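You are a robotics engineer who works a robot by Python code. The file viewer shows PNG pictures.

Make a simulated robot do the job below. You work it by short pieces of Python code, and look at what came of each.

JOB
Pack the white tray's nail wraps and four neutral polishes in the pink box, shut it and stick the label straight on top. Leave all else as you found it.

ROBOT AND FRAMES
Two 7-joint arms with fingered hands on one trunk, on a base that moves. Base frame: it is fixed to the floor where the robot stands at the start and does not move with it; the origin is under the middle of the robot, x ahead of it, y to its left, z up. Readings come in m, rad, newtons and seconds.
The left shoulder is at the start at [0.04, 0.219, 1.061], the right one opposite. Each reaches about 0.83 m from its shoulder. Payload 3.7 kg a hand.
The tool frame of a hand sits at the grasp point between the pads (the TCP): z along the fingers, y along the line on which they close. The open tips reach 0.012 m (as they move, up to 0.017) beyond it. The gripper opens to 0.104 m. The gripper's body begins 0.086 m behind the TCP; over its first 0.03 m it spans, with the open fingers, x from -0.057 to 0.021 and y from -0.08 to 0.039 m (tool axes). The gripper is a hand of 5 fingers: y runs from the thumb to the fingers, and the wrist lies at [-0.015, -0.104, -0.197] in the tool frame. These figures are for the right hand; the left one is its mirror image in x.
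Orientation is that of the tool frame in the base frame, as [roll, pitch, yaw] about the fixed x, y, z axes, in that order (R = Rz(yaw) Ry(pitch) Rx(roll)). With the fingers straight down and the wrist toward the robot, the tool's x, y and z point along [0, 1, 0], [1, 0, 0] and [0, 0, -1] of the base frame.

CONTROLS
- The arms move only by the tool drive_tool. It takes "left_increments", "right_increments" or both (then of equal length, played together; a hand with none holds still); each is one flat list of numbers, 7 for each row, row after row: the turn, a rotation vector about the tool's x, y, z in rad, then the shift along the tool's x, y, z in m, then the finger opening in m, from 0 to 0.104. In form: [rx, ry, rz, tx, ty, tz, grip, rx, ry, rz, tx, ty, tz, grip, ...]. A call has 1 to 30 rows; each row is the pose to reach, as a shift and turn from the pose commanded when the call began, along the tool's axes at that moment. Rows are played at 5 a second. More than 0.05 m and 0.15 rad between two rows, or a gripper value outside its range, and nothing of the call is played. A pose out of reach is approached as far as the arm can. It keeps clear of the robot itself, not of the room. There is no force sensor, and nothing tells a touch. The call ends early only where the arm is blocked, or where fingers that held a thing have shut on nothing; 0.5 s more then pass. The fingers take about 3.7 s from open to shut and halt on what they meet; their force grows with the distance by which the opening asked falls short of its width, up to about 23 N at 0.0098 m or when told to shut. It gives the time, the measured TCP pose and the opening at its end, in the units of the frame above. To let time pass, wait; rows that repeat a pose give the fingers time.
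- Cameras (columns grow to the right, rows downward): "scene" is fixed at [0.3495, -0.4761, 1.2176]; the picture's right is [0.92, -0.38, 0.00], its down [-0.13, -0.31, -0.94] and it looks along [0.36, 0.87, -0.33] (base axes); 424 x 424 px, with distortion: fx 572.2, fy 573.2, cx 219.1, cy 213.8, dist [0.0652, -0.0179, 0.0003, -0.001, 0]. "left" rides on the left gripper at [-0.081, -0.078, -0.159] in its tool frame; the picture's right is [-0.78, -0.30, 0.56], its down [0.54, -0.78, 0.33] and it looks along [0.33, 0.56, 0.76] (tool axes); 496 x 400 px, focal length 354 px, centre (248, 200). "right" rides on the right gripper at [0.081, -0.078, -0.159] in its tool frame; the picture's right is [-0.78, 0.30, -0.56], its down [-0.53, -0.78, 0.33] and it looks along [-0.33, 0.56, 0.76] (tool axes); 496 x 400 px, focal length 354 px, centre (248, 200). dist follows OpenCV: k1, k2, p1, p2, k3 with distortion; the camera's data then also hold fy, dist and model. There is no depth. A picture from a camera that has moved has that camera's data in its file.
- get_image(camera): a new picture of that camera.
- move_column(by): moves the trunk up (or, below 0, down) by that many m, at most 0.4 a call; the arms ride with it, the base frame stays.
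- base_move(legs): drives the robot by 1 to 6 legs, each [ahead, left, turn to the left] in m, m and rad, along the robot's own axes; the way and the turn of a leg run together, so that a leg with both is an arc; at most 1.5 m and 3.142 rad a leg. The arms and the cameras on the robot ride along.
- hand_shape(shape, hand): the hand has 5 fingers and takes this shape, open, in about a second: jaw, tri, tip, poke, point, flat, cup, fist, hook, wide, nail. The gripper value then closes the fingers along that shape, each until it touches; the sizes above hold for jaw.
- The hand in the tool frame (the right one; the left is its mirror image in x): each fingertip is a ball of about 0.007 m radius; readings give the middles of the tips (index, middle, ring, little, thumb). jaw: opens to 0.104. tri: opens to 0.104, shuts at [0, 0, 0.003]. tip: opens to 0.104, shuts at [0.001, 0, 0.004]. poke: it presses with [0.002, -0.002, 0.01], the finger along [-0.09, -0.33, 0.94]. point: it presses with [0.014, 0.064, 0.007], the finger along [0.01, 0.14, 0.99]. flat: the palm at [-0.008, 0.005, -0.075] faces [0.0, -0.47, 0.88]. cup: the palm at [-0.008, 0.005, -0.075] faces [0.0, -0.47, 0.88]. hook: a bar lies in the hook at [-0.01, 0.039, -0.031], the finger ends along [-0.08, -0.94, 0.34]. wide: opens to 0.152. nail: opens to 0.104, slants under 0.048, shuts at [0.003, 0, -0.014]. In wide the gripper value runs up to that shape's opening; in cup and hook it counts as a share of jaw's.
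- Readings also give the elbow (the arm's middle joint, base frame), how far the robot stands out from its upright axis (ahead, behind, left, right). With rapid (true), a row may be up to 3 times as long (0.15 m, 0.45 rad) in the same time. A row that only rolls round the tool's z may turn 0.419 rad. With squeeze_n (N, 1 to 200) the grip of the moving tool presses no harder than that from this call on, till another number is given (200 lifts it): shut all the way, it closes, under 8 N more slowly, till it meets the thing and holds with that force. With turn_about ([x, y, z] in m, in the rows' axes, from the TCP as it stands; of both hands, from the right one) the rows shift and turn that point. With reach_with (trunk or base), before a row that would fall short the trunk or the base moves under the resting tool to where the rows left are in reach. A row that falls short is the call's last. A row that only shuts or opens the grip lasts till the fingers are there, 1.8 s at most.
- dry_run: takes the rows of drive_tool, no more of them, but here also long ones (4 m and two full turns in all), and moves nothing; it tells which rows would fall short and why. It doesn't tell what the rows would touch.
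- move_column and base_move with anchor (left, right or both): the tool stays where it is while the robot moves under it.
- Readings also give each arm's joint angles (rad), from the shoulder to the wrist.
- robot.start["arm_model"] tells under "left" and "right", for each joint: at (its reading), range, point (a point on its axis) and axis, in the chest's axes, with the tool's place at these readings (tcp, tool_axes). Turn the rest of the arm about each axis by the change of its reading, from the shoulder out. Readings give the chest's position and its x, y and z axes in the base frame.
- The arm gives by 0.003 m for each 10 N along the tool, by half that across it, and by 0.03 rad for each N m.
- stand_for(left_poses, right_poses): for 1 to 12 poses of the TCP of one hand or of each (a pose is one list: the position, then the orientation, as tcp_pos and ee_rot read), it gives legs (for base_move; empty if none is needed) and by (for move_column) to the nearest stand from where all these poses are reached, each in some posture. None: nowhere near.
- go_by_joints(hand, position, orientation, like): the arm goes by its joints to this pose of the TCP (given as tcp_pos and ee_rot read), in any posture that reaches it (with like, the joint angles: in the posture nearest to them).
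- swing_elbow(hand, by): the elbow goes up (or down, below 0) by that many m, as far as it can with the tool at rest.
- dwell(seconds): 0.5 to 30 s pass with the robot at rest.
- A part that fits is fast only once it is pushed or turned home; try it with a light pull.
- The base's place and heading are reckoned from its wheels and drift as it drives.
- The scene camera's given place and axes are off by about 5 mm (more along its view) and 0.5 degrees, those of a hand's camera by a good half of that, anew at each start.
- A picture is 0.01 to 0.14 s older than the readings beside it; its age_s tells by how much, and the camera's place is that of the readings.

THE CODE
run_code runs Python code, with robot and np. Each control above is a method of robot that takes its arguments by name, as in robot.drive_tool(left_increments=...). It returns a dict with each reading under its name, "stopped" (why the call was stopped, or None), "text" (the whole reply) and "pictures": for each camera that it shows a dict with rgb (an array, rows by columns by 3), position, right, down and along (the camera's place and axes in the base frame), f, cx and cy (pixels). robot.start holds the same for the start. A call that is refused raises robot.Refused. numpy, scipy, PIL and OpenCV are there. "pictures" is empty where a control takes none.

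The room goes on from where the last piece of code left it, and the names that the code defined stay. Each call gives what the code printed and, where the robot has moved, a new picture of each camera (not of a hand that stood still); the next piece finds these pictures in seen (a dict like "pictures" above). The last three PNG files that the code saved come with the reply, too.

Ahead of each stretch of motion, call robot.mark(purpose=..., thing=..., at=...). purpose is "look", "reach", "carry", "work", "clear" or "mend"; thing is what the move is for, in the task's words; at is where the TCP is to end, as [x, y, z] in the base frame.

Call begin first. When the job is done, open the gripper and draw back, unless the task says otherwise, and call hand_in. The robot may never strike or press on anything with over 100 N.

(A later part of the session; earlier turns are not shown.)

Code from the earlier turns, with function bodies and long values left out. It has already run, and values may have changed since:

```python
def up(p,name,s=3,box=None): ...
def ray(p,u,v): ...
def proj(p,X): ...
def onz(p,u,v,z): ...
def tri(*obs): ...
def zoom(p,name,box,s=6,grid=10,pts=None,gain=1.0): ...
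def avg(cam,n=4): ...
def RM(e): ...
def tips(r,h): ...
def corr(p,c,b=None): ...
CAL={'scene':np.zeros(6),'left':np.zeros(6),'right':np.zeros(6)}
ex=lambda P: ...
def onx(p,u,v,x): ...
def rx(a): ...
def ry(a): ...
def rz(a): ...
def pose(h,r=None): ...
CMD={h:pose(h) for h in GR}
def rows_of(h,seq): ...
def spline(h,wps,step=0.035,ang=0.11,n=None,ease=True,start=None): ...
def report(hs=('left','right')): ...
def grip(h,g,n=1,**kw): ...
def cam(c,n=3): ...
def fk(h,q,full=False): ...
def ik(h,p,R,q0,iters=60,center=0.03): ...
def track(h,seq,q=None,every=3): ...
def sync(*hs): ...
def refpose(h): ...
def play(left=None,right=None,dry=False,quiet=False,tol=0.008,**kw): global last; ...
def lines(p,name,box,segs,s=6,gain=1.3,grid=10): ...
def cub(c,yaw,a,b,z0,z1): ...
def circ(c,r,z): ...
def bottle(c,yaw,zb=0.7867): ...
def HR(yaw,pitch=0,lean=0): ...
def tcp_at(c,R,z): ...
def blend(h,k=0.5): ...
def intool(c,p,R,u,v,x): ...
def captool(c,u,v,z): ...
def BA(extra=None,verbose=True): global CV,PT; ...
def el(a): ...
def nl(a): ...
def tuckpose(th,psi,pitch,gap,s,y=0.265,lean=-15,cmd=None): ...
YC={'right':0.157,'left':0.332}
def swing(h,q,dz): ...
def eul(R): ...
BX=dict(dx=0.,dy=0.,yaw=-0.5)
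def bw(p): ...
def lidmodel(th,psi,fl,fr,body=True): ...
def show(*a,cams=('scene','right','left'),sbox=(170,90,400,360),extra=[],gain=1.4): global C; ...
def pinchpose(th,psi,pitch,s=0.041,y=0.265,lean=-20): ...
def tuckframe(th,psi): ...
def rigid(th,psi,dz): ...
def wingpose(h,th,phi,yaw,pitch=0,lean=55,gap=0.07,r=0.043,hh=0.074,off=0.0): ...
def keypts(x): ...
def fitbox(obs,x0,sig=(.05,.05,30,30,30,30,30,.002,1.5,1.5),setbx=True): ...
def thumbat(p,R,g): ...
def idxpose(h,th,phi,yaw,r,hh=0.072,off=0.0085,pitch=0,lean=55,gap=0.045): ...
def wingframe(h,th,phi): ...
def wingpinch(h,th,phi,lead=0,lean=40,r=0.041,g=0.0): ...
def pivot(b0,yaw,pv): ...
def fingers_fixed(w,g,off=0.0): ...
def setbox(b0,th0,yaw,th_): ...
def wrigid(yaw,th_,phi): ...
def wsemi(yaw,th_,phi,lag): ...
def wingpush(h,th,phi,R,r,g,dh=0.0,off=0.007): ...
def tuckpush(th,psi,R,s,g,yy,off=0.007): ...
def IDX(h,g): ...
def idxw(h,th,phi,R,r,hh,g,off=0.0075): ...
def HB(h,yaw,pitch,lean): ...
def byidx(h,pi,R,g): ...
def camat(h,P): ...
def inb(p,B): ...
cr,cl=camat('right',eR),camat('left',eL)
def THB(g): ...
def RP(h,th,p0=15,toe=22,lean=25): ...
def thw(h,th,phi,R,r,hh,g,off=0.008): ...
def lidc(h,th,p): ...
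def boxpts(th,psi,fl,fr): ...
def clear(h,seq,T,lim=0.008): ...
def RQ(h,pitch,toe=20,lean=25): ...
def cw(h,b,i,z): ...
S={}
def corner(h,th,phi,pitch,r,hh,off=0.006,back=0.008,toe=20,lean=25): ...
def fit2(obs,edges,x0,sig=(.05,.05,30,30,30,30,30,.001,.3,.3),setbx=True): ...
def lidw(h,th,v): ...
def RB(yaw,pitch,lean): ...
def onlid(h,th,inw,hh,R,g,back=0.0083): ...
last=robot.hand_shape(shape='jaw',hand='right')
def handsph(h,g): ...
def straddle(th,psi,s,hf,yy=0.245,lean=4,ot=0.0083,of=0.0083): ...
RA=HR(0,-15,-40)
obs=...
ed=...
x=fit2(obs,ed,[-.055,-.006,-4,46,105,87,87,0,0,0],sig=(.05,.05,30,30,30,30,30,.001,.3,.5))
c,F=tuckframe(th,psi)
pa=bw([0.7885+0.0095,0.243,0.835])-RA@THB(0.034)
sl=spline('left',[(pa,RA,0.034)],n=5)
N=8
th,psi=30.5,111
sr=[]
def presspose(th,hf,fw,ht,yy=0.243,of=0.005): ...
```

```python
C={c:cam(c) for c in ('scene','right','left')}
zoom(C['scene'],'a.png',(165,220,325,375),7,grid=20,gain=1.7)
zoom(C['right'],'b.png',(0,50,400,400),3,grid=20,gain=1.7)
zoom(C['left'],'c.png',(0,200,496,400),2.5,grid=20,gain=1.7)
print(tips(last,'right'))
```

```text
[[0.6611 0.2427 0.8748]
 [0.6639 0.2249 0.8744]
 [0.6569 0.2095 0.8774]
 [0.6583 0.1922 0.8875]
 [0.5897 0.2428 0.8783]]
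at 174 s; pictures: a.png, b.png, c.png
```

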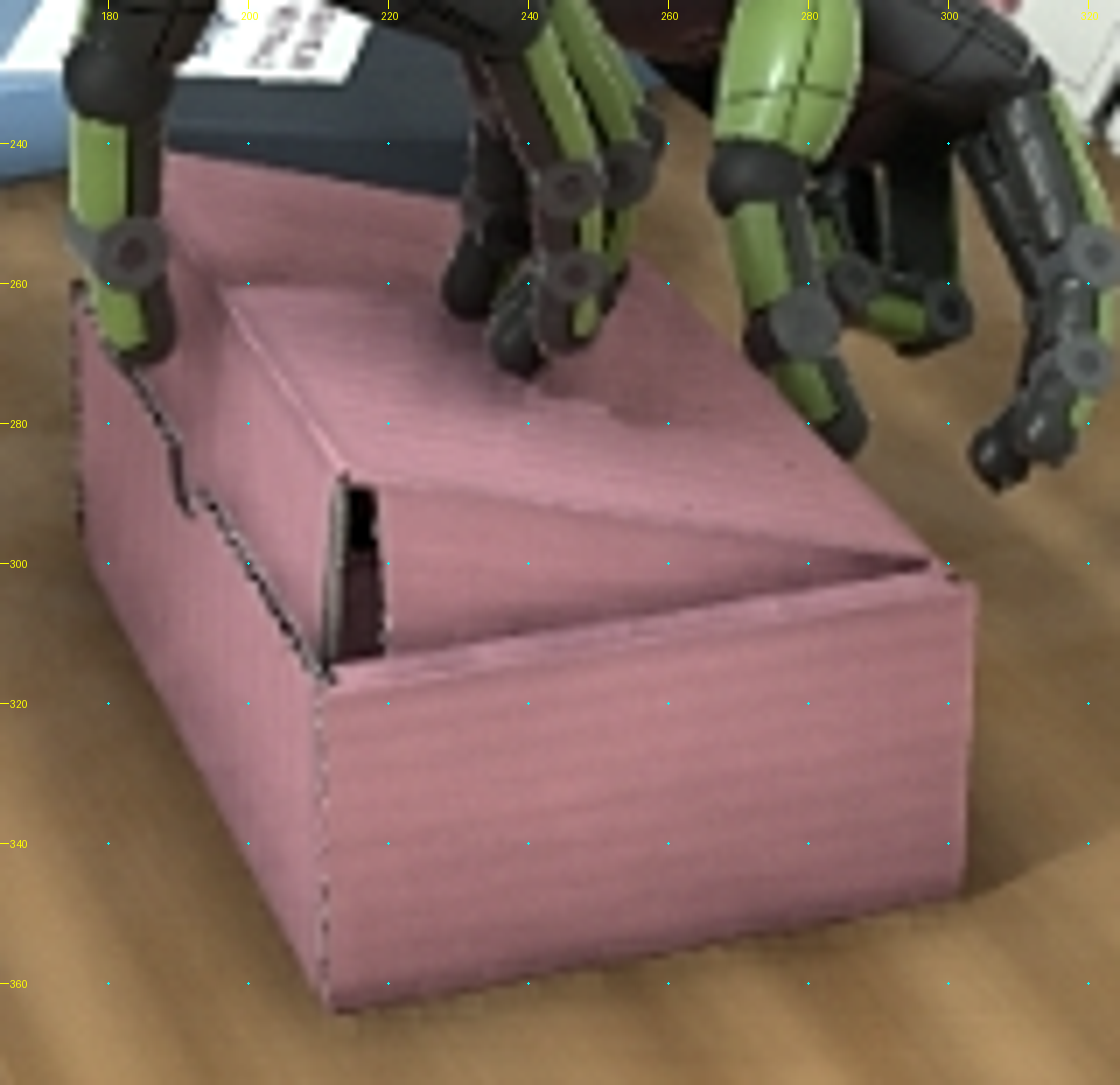

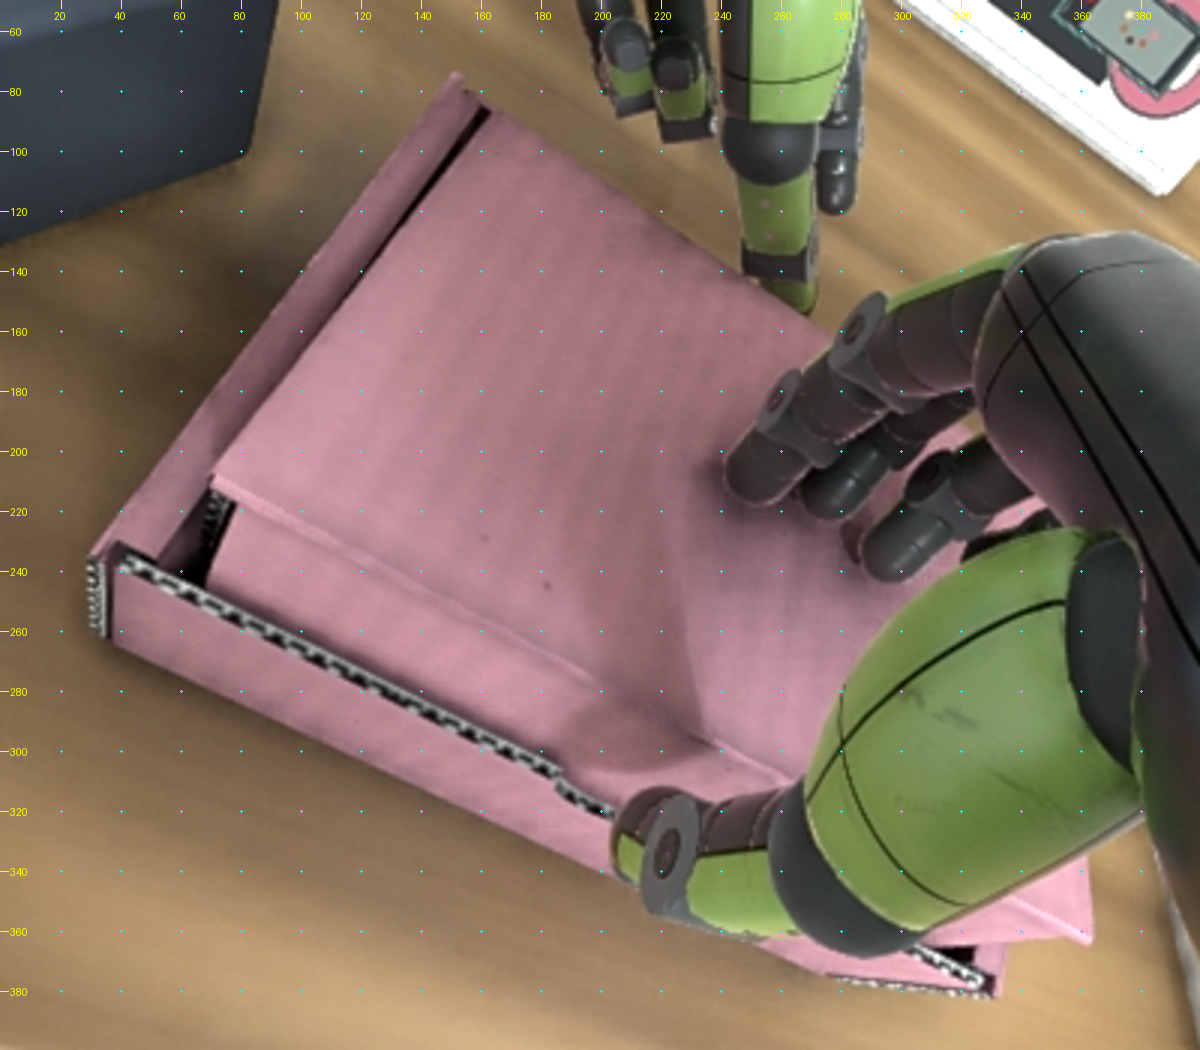

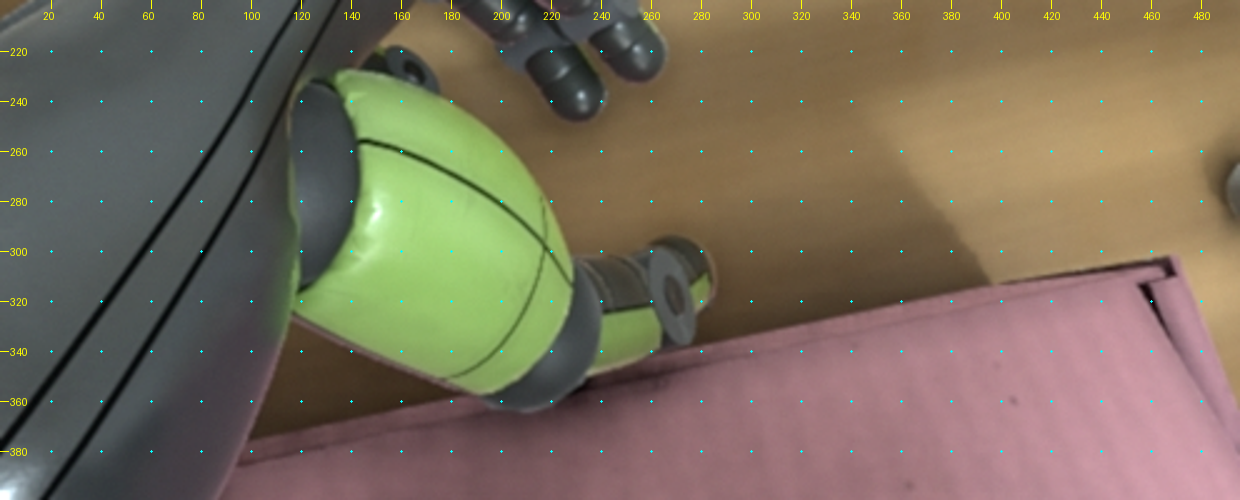

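```python
Or=corr(cr['raw'],CAL['right']); Ol=corr(cl['raw'],CAL['left'])
zoom(Or,'a.png',(195,140,295,270),9,grid=10,gain=2.6)
zoom(Ol,'b.png',(215,140,315,270),9,grid=10,gain=2.6)
zoom(Ol,'c.png',(396,160,496,290),9,grid=10,gain=2.6)
print(Or['position'],Ol['position'])
```

```text
[0.631  0.1645 1.092 ] [0.6309 0.3186 1.0896]
at 174 s; pictures: a.png, b.png, c.png
```

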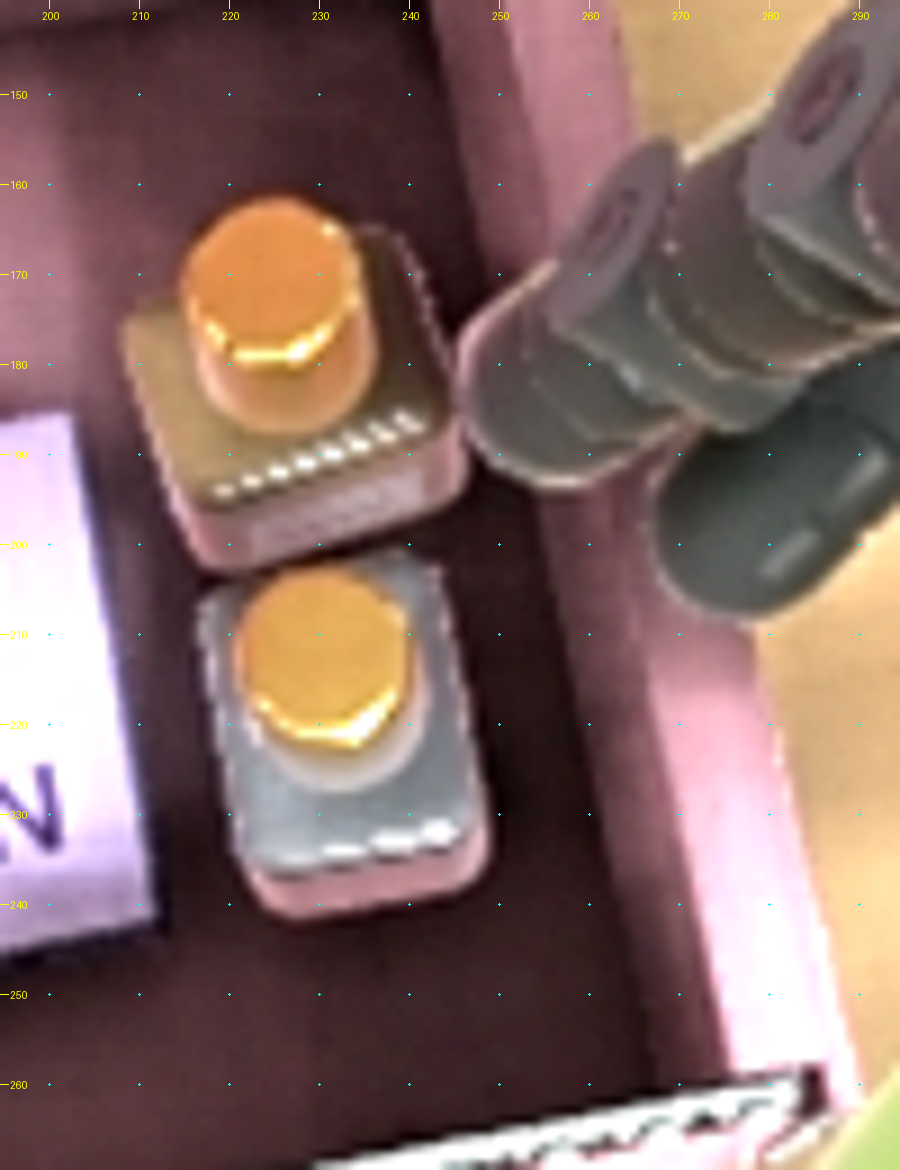

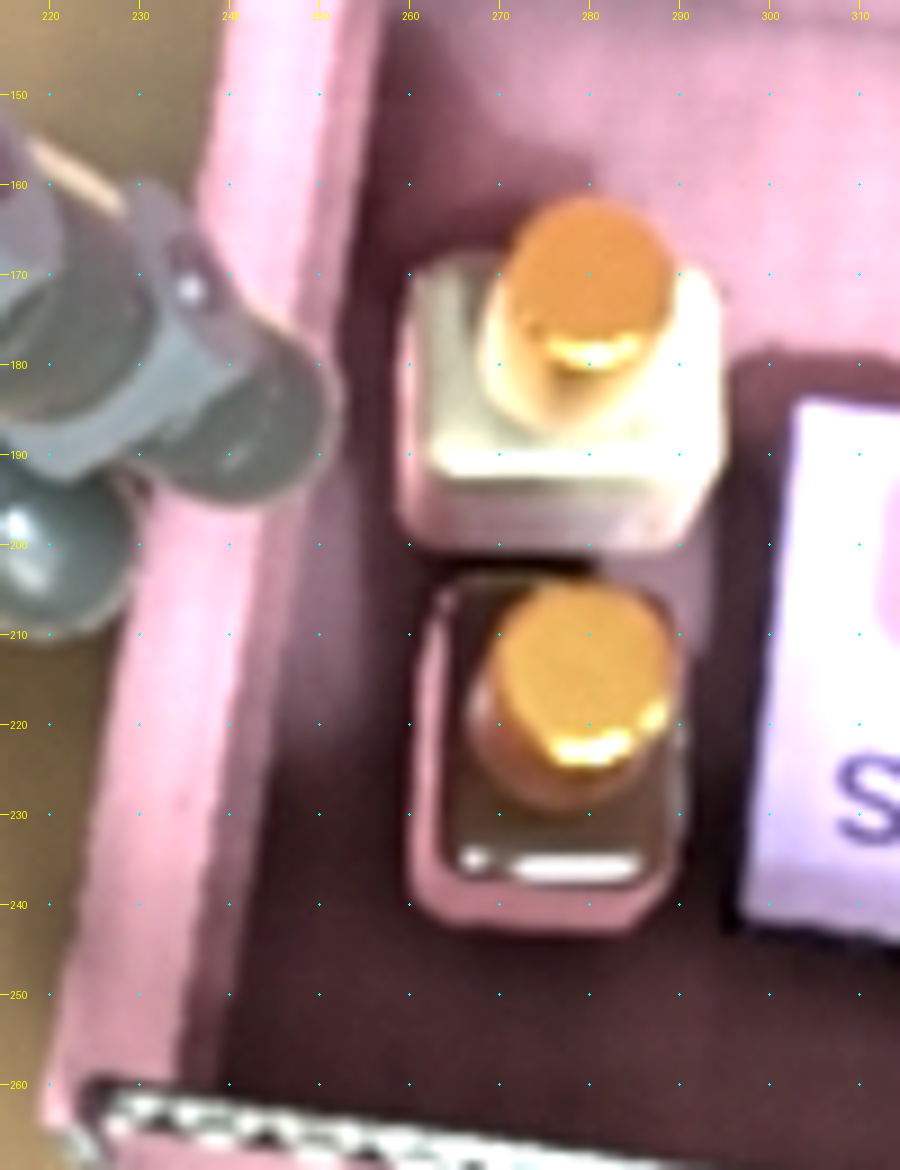

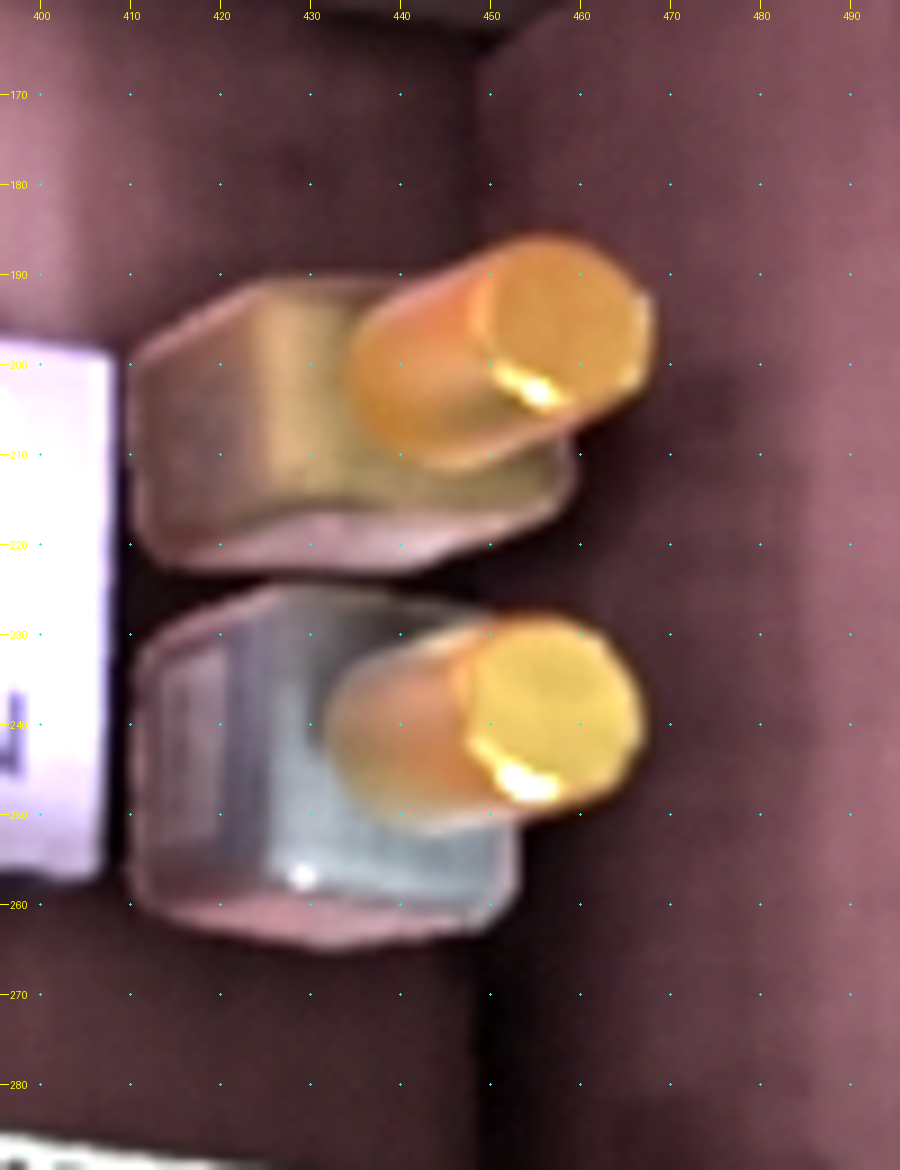

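```python
obs=[('right','cL',(71,209)),('right','cR',(363,363)),('right','BLt',(151,74)),('right','FLt',(29,235)),('right','FRt',(332,381)),('left','BRt',(471,302)),('left','BRb',(397,313)),('scene','FRt',(211,317)),('scene','FRb',(211,364)),('scene','BRt',(304,302.5)),('scene','BRb',(302,347)),('scene','cR',(214.5,288)),('scene','FLt',(175,260))]
x=fit2(obs,[],[-.058,-.008,-4,15,100,87,87,0,0,0],sig=(.05,.05,30,30,30,30,30,.001,.3,.5))
th=x[3]; print(lidc('right',th,tips(last,'right')))
p0,R0=CMD['right']; pm,Rm=pose('right')
e=presspose(25,0.070,0.146,0.040,yy=0.248)
print(pm,e[0],e[2])
sr=spline('right',[(pm,Rm,0.058),e],step=0.008)
robot.mark(purpose="mend",thing="lid of the pink box",at=e[0].tolist())
play(right=sr)
show(th,100,88,88,sbox=(160,190,330,370),cams=('scene','right'))
```

```text
{'dx': -0.0611, 'dy': -0.0088, 'yaw': -4.5009, 'th': 17.1423, 'psi': 100.0, 'fl': 87.0, 'fr': 87.0, 'dz': -0.0007, 'ra': 0.3803, 'rb': 0.1102}
[-0.2  0.2 -0.3 -1.7 -2.3 -0.8 -1.3 -0.8  0.5  0.2  1.7 -0.4  2.1  0.2  0.7  1.8  0.9  1.3  0.   1.4 -0.2  1.5  1.1  0.4 -0.4 -1.2]
[[ 0.0035  0.0943  0.0694]
 [ 0.0044  0.0769  0.0653]
 [ 0.0055  0.061   0.0717]
 [ 0.016   0.0438  0.072 ]
 [-0.0142  0.0888  0.1385]]
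[0.6252 0.2391 0.8801] [0.623  0.2421 0.891 ] 0.07037582762217827
>> right joints allow a turn about the tool's z of: [1.745, -1.222]
right tcp [0.6231 0.2419 0.8925] err mm [ 0.1 -0.2  1.5] rot err [ 0.   0.1 -0.2] gap 0.0705 q [1.798, 0.155, -1.703, 1.756, -1.951, 1.449, -1.382] elbow [0.5084, -0.0711, 1.1339]
at 175 s; pictures: scene, right, a.png, b.png
```

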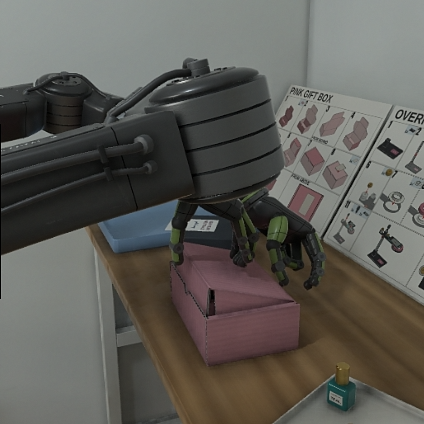

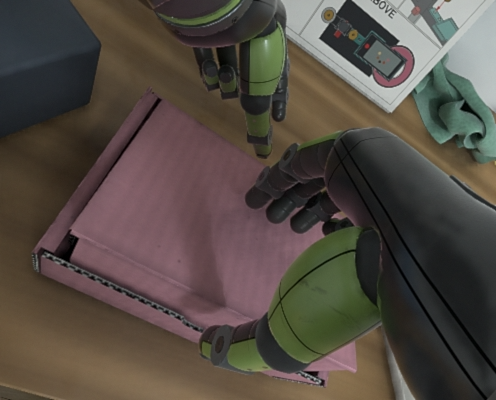

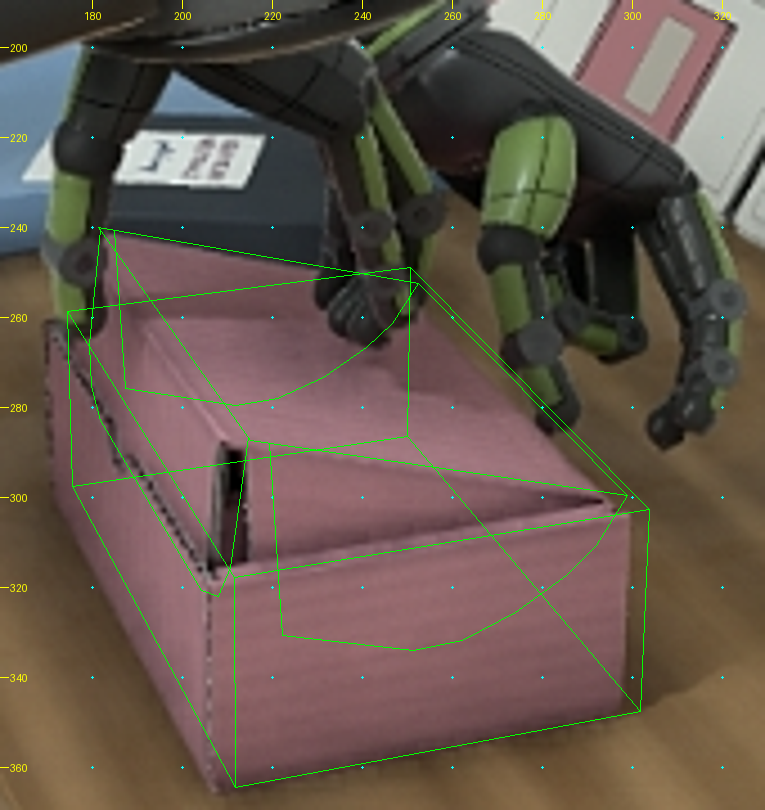

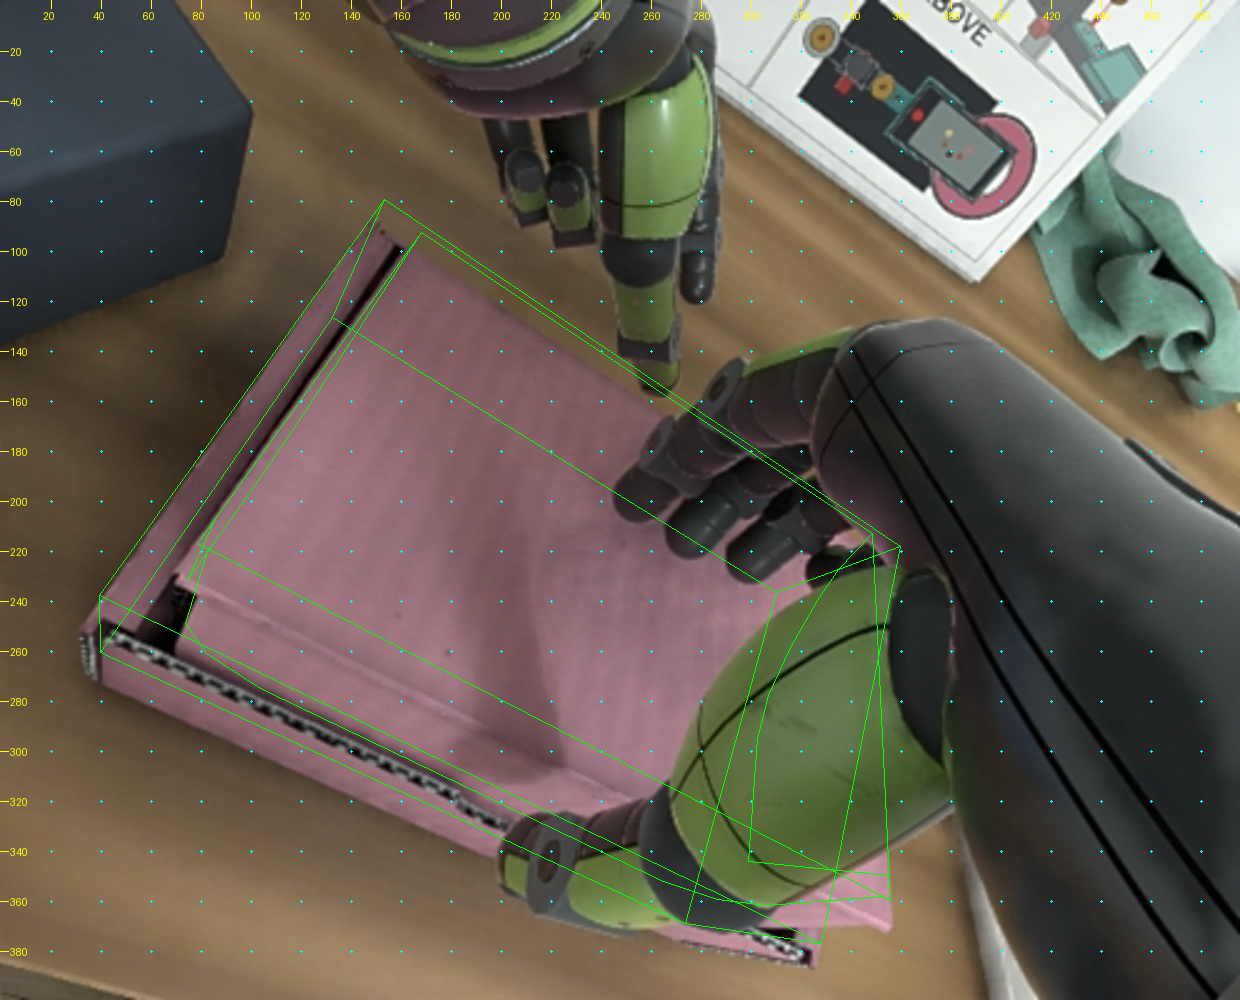

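```python
obs=[('right','cL',(69,229)),('right','cR',(355,371)),('right','BLt',(150,88)),('right','FLt',(32,252)),('right','FRt',(326,386)),('scene','FRt',(206,318)),('scene','FRb',(206.5,366)),('scene','BRt',(299.5,303.5)),('scene','BRb',(298,348)),('scene','cR',(210,288))]
x=fit2(obs,[],[-.068,-.008,-4,17,100,87,87,0,0,0],sig=(.05,.05,30,30,30,30,30,.001,.3,.5))
th=x[3]
T=boxpts(th,101,88,88)
E={h:corner(h,th,88,17,0.0165,0.099,off=0.012,back=0.011,lean=22) for h in S}
for h in S:
    p,R,g=E[h]; print(h,p,g,lidc(h,th,[p+R@c for c,r in list(handsph(h,g).values())[:3]]))
S['right']=spline('right',[(np.array([0.628,0.195,0.903]),RQ('right',8,9,12),0.05),(E['right'][0]+[0,-0.003,0.022],RQ('right',15,18,20),0.032),E['right']],n=11)
S['left']=spline('left',[(np.array([0.76,0.262,0.882]),RQ('left',-6,4,34),0.034),(E['left'][0]+[0.025,0.004,0.026],RQ('left',13,17,24),0.03),E['left']],n=11)
for h in S: clear(h,S[h],T,0.006); track(h,S[h],every=10)
play(left=S['left'],right=S['right'],dry=True)
```

```text
{'dx': -0.068, 'dy': -0.0089, 'yaw': -4.3725, 'th': 17.5466, 'psi': 100.0, 'fl': 87.0, 'fr': 87.0, 'dz': -0.0006, 'ra': -0.3352, 'rb': -0.0855}
[ 1.4  0.8 -0.1  0.1 -1.7 -1.2 -0.5 -1.3  0.2  1.6  0.6  0.8  0.8 -0.2 -0.2 -0.  -0.4  0.6  0.4 -0.4]
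right [0.635  0.1444 0.8753] 0.03564727954971857 [[ 0.011   0.01    0.0628]
 [ 0.0084 -0.0046  0.0546]
 [-0.0158 -0.0124  0.0986]]
left [0.6491 0.3288 0.8753] 0.03564727954971857 [[ 0.011   0.0128  0.064 ]
 [ 0.0087 -0.0029  0.0555]
 [-0.0158 -0.0124  0.0986]]
right 2 [('thb', 'lid', 5), ('thb', 'tuck', 5)]
right 3 [('thb', 'lid', 2), ('thb', 'tuck', 2)]
right 4 [('thb', 'lid', -1), ('thb', 'tuck', -1)]
right 5 [('thb', 'lid', -1), ('thb', 'tuck', 0)]
right 6 [('thb', 'lid', 0), ('thb', 'wR', 1)]
right 7 [('thb', 'lid', 5), ('thb', 'wR', 5)]
right 10 [('idx', 'lid', 3), ('mid', 'lid', 1), ('mid', 'wR', 1), ('thb', 'wR', 4)]
0 [ 1.81  0.17 -1.73  1.78 -1.97  1.41 -1.38] 0.0 elbow [ 0.51 -0.08  1.14] wrist [0.53 0.21 1.09]
10 [ 1.57  0.77 -1.71  2.17 -2.53  0.93 -1.61] 0.0 elbow [ 0.44 -0.25  1.06] wrist [0.51 0.04 1.02]
left 10 [('idx', 'lid', 3), ('mid', 'lid', 1), ('mid', 'wL', 1), ('thb', 'wL', 4)]
0 [ 1.62  0.57 -1.85  1.33  1.84 -0.61  0.93] 0.0 elbow [0.48 0.55 1.07] wrist [0.7  0.37 1.01]
10 [ 1.48  1.14 -1.6   2.07  1.16 -0.57  0.73] 0.0 elbow [0.35 0.68 1.05] wrist [0.54 0.46 1.02]
11 rows: every row is in reach
left fingertips at the last pose, as now bent (base frame): [[0.666, 0.31, 0.881], [0.675, 0.325, 0.876], [0.648, 0.373, 0.918], [0.652, 0.384, 0.92], [0.628, 0.338, 0.866]]
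right fingertips at the last pose, as now bent (base frame): [[0.672, 0.163, 0.885], [0.678, 0.147, 0.88], [0.684, 0.132, 0.88], [0.687, 0.114, 0.888], [0.596, 0.134, 0.861]]
at 175 s; pictures: scene
```

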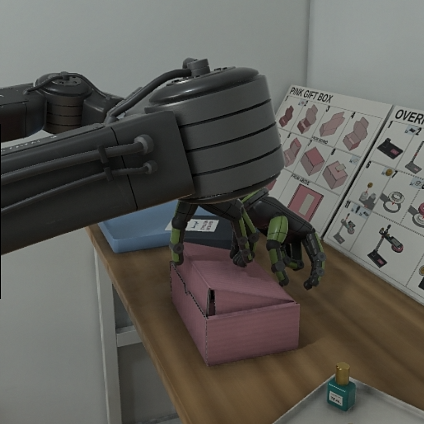

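```python
S['right']=spline('right',[(np.array([0.623,0.205,0.911]),RQ('right',6,7,10),0.056),(E['right'][0]+[0,-0.003,0.03],RQ('right',14,18,20),0.038),E['right']],n=11)
clear('right',S['right'],T,0.006)
robot.mark(purpose="mend",thing="side flaps of the pink box's lid",at=E['right'][0].tolist())
play(left=S['left'],right=S['right'])
show(th,101,88,88,cams=('right','left'))
zoom(C['right'],'c.png',(130,230,290,400),6,grid=20,gain=2)
for h in S: print(h,lidc(h,th,tips(last,h))[[0,1,4]])
```

```text
right 10 [('idx', 'lid', 3), ('mid', 'lid', 1), ('mid', 'wR', 1), ('thb', 'wR', 4)]
>> left joints allow a turn about the tool's z of: [0.0, -2.443]
>> right joints allow a turn about the tool's z of: [5.411, -0.873]
left tcp [0.6481 0.3291 0.8755] err mm [-1.   0.3  0.2] rot err [ 0.  -0.3 -0. ] gap 0.0366 q [1.777, 1.122, -1.944, 2.077, 1.108, -0.45, 0.866] elbow [0.3531, 0.6745, 1.088]
right tcp [0.6362 0.1436 0.876 ] err mm [ 1.2 -0.8  0.7] rot err [-0.   0.1 -0.2] gap 0.0367 q [1.648, 0.763, -1.789, 2.176, -2.532, 0.894, -1.546] elbow [0.443, -0.2438, 1.0782]
right [[ 0.0115  0.0087  0.061 ]
 [ 0.01   -0.0049  0.0541]
 [-0.0156 -0.0134  0.0988]]
left [[ 0.0108  0.0128  0.0652]
 [ 0.0095 -0.0025  0.0566]
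 [-0.0161 -0.0136  0.1003]]
at 178 s; pictures: scene, right, left, a.png, b.png, c.png
```

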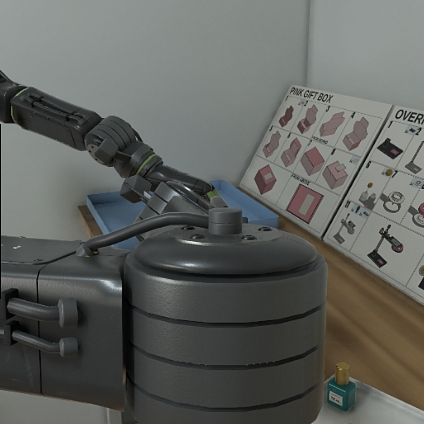

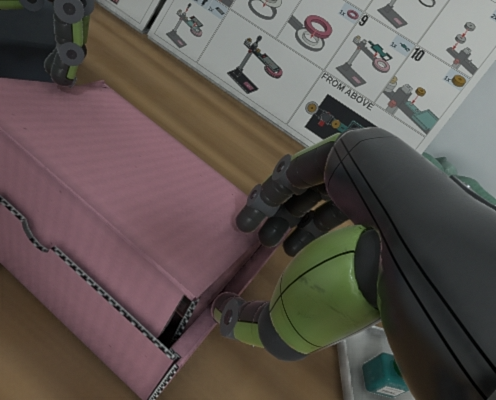

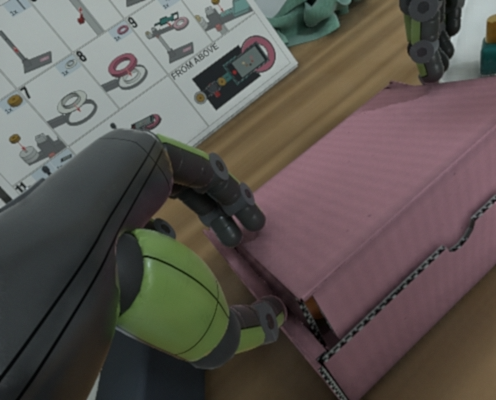

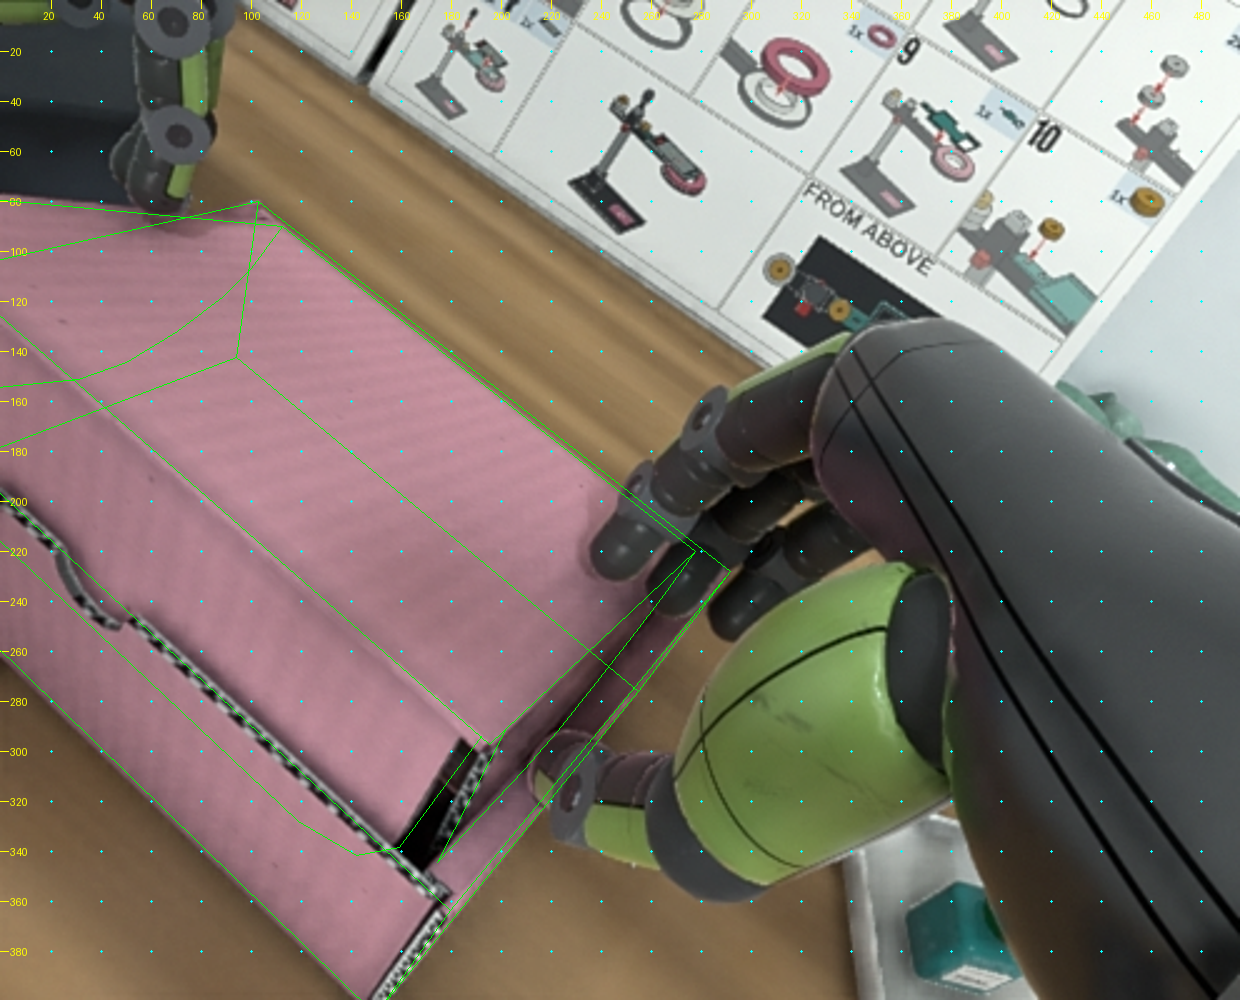

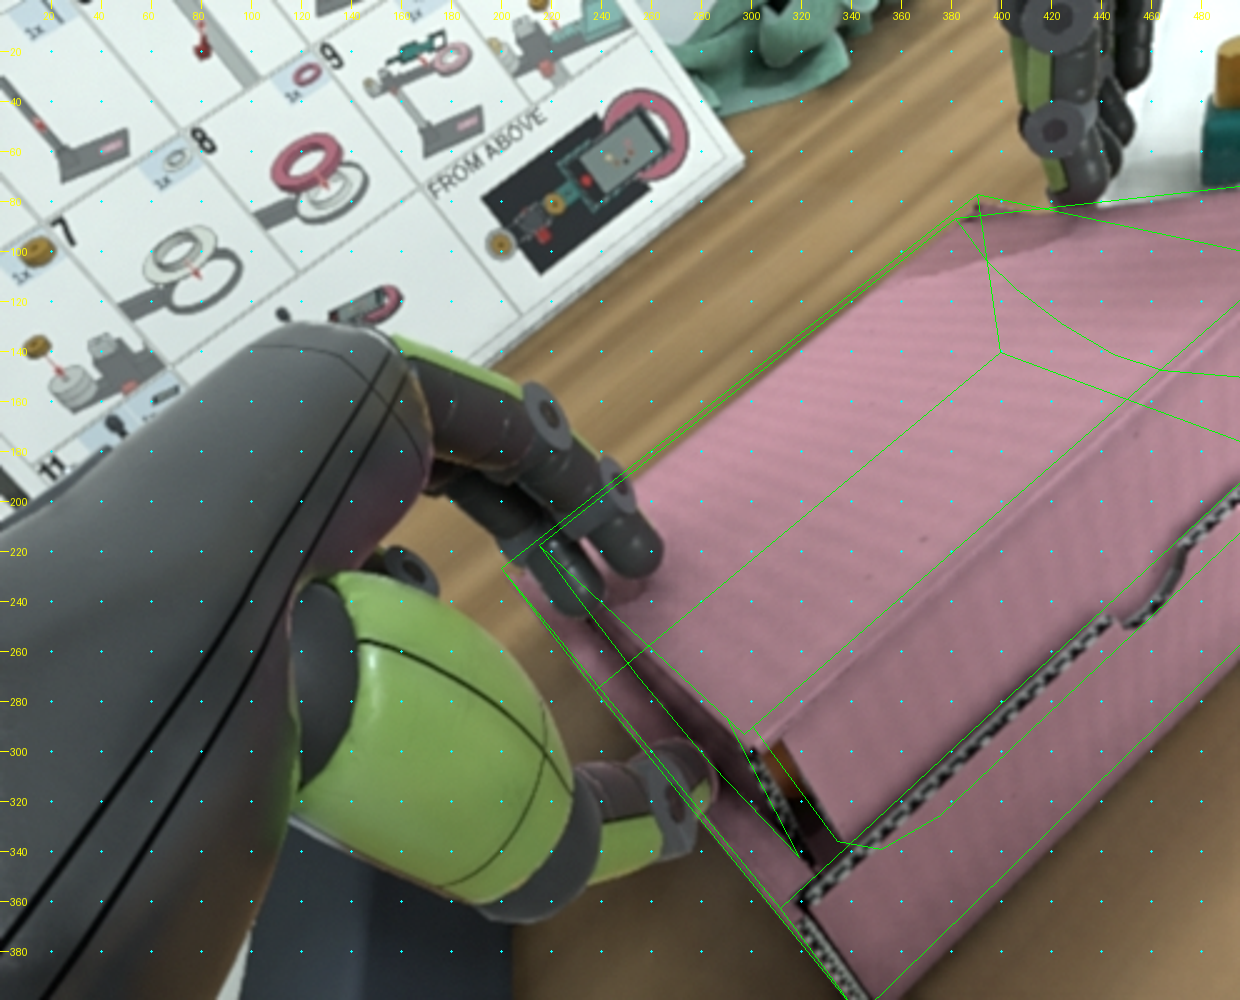

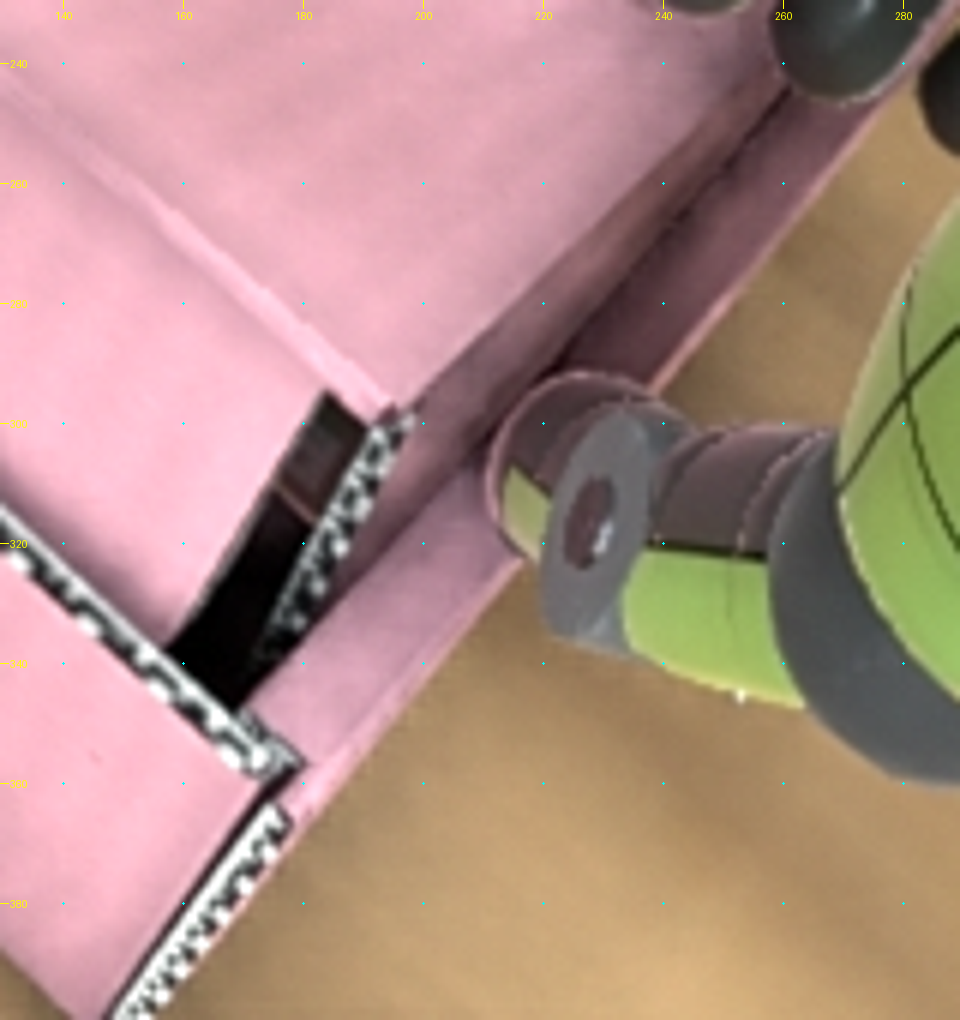

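```python
GC=0.0356
def thl(h,th,v,pitch=19,toe=20,lean=22,g=GC):
    R=RQ(h,pitch,toe,lean); return (lidw(h,th,v)-R@THB(g),R,g)
for h in S:
    S[h]=[thl(h,th,[-0.0158-0.002*min(1,2*t),-0.0124+0.013*t,0.099],17+2*min(1,2*t)) for t in (0.15,0.35,0.55,0.72,0.87,1.0)]
robot.mark(purpose="mend",thing="side flaps and polish bottles in the pink box",at=S['right'][-1][0].tolist())
play(left=S['left'],right=S['right'])
C={c:cam(c) for c in ('right','left')}
lines(C['right'],'a.png',(140,230,300,400),lidmodel(th,101,104,104),6,gain=2.2,grid=20)
lines(C['left'],'b.png',(200,230,360,400),lidmodel(th,101,104,104),6,gain=2.2,grid=20)
for h in S: print(h,lidc(h,th,tips(last,h))[[0,1,4]])
```

```text
>> left joints allow a turn about the tool's z of: [0.175, -2.269]
>> right joints allow a turn about the tool's z of: [5.411, -1.745]
left tcp [0.647  0.3184 0.8745] err mm [-0.2  2.7  0.1] rot err [0.2 0.1 0. ] gap 0.0367 q [1.73, 1.107, -1.902, 2.098, 0.983, -0.466, 0.965] elbow [0.3591, 0.6721, 1.0832]
right tcp [0.6348 0.1567 0.8762] err mm [-0.3 -0.9  1.8] rot err [-0.3  0.4 -0.2] gap 0.0357 q [1.628, 0.723, -1.778, 2.176, -2.587, 0.935, -1.517] elbow [0.4521, -0.2362, 1.0732]
right [[ 0.0115  0.0217  0.0636]
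 [ 0.0102  0.008   0.0567]
 [-0.0175 -0.0027  0.1005]]
left [[ 0.0102  0.0235  0.0654]
 [ 0.0091  0.0082  0.0568]
 [-0.02   -0.0067  0.0994]]
at 180 s; pictures: scene, right, left, a.png, b.png
```

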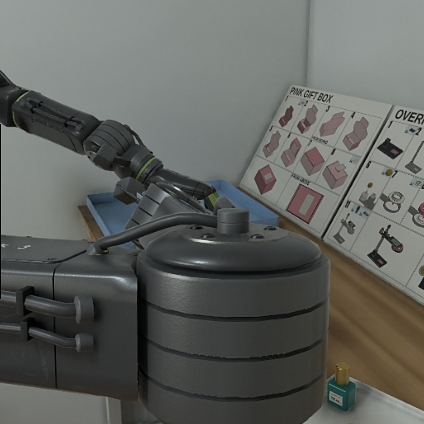

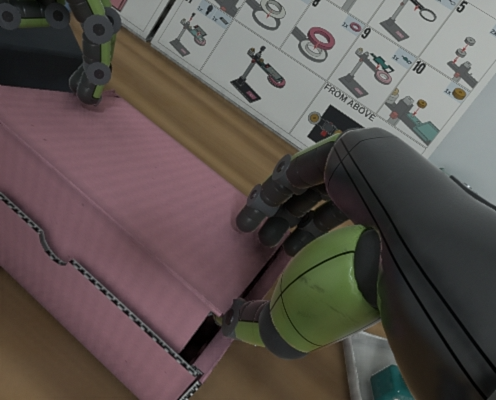

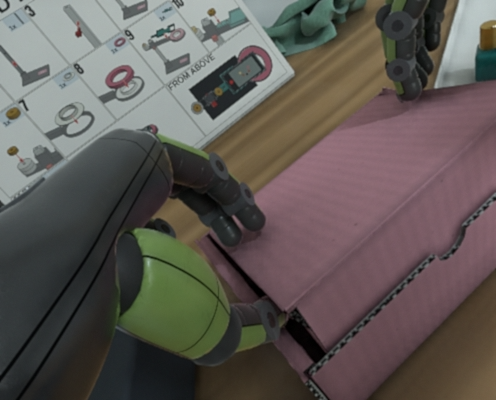

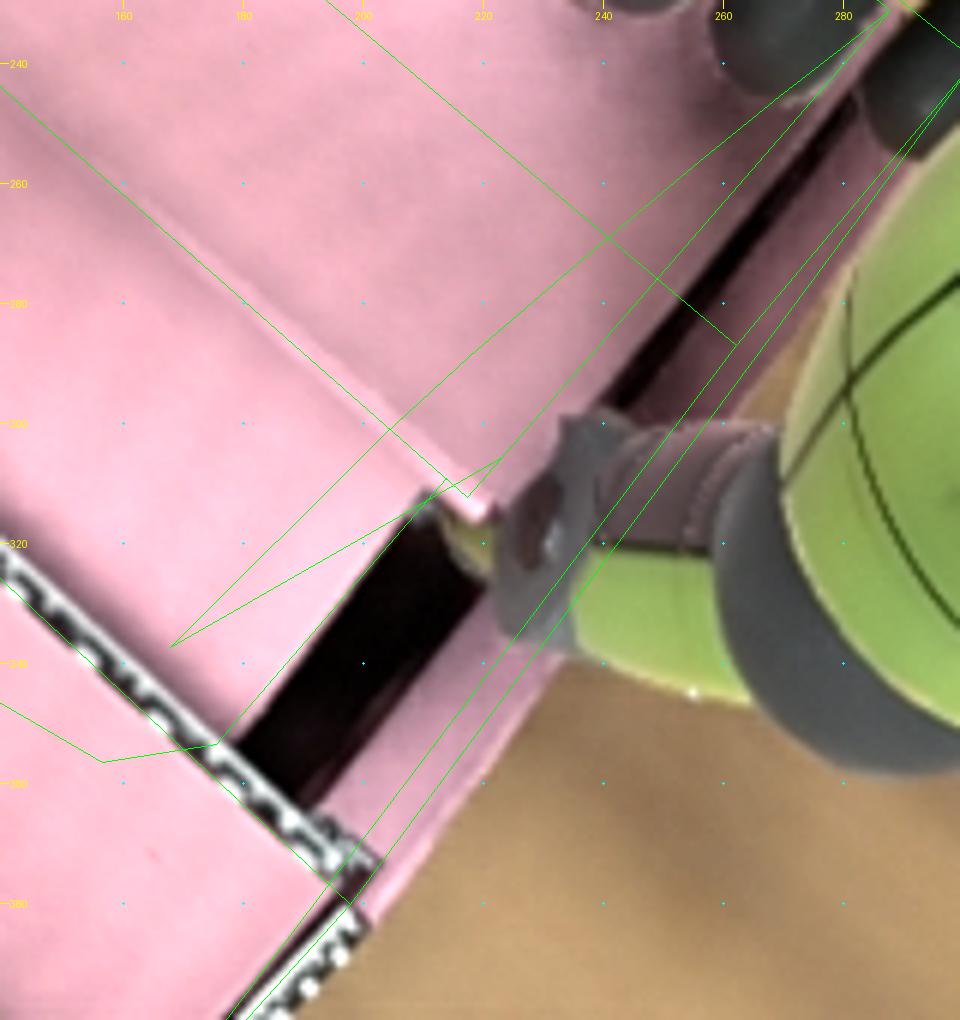

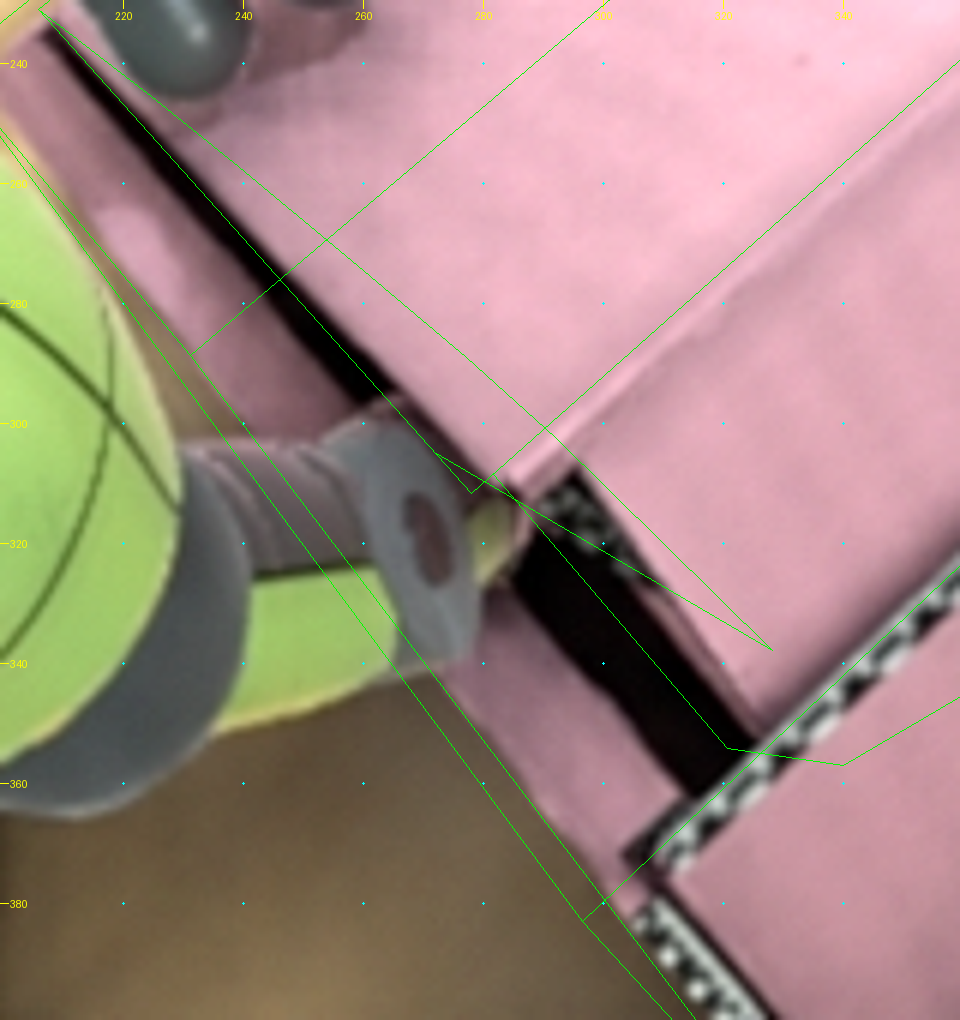

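```python
B1=dict(BX); B2=dict(dx=-0.012,dy=-0.004,yaw=0.0)
V={'right':[-0.0178,0.0006,0.099],'left':[-0.0178,0.0028,0.099]}
for h in S: S[h]=[thl(h,th,V[h])]
N=9
for i in range(1,N+1):
    t=i/N; t=t-0.7*np.sin(2*np.pi*t)/(2*np.pi)
    BX.update({k:B1[k]+(B2[k]-B1[k])*t for k in B1})
    for h in S: S[h].append(thl(h,th,V[h]))
robot.mark(purpose="carry",thing="pink box",at=S['right'][-1][0].tolist())
play(left=S['left'],right=S['right'])
C={c:cam(c) for c in ('right','left')}
lines(C['right'],'a.png',(140,230,300,400),lidmodel(th,101,104,104),6,gain=2.2,grid=20)
lines(C['left'],'b.png',(200,230,360,400),lidmodel(th,101,104,104),6,gain=2.2,grid=20)
for h in S: print(h,lidc(h,th,tips(last,h))[[0,1,4]])
```

```text
>> left joints allow a turn about the tool's z of: [0.175, -2.443]
>> right joints allow a turn about the tool's z of: [5.585, -1.745]
left tcp [0.6967 0.3178 0.8763] err mm [-0.5  0.2  1.9] rot err [ 0.1  0.1 -0.3] gap 0.0345 q [1.724, 0.998, -1.897, 1.941, 0.988, -0.461, 1.014] elbow [0.3867, 0.6522, 1.0871]
right tcp [0.6984 0.1603 0.8763] err mm [ 1.2 -0.9  1.9] rot err [-0.2  0.3 -0.2] gap 0.0361 q [1.658, 0.668, -1.81, 1.913, -2.438, 0.686, -1.719] elbow [0.4588, -0.2253, 1.0811]
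right [[ 0.0121  0.0217  0.0623]
 [ 0.0108  0.0081  0.0554]
 [-0.0155  0.0002  0.0994]]
left [[ 0.0119  0.0283  0.0661]
 [ 0.0105  0.0119  0.0577]
 [-0.0153  0.0036  0.1003]]
at 183 s; pictures: scene, right, left, a.png, b.png
```

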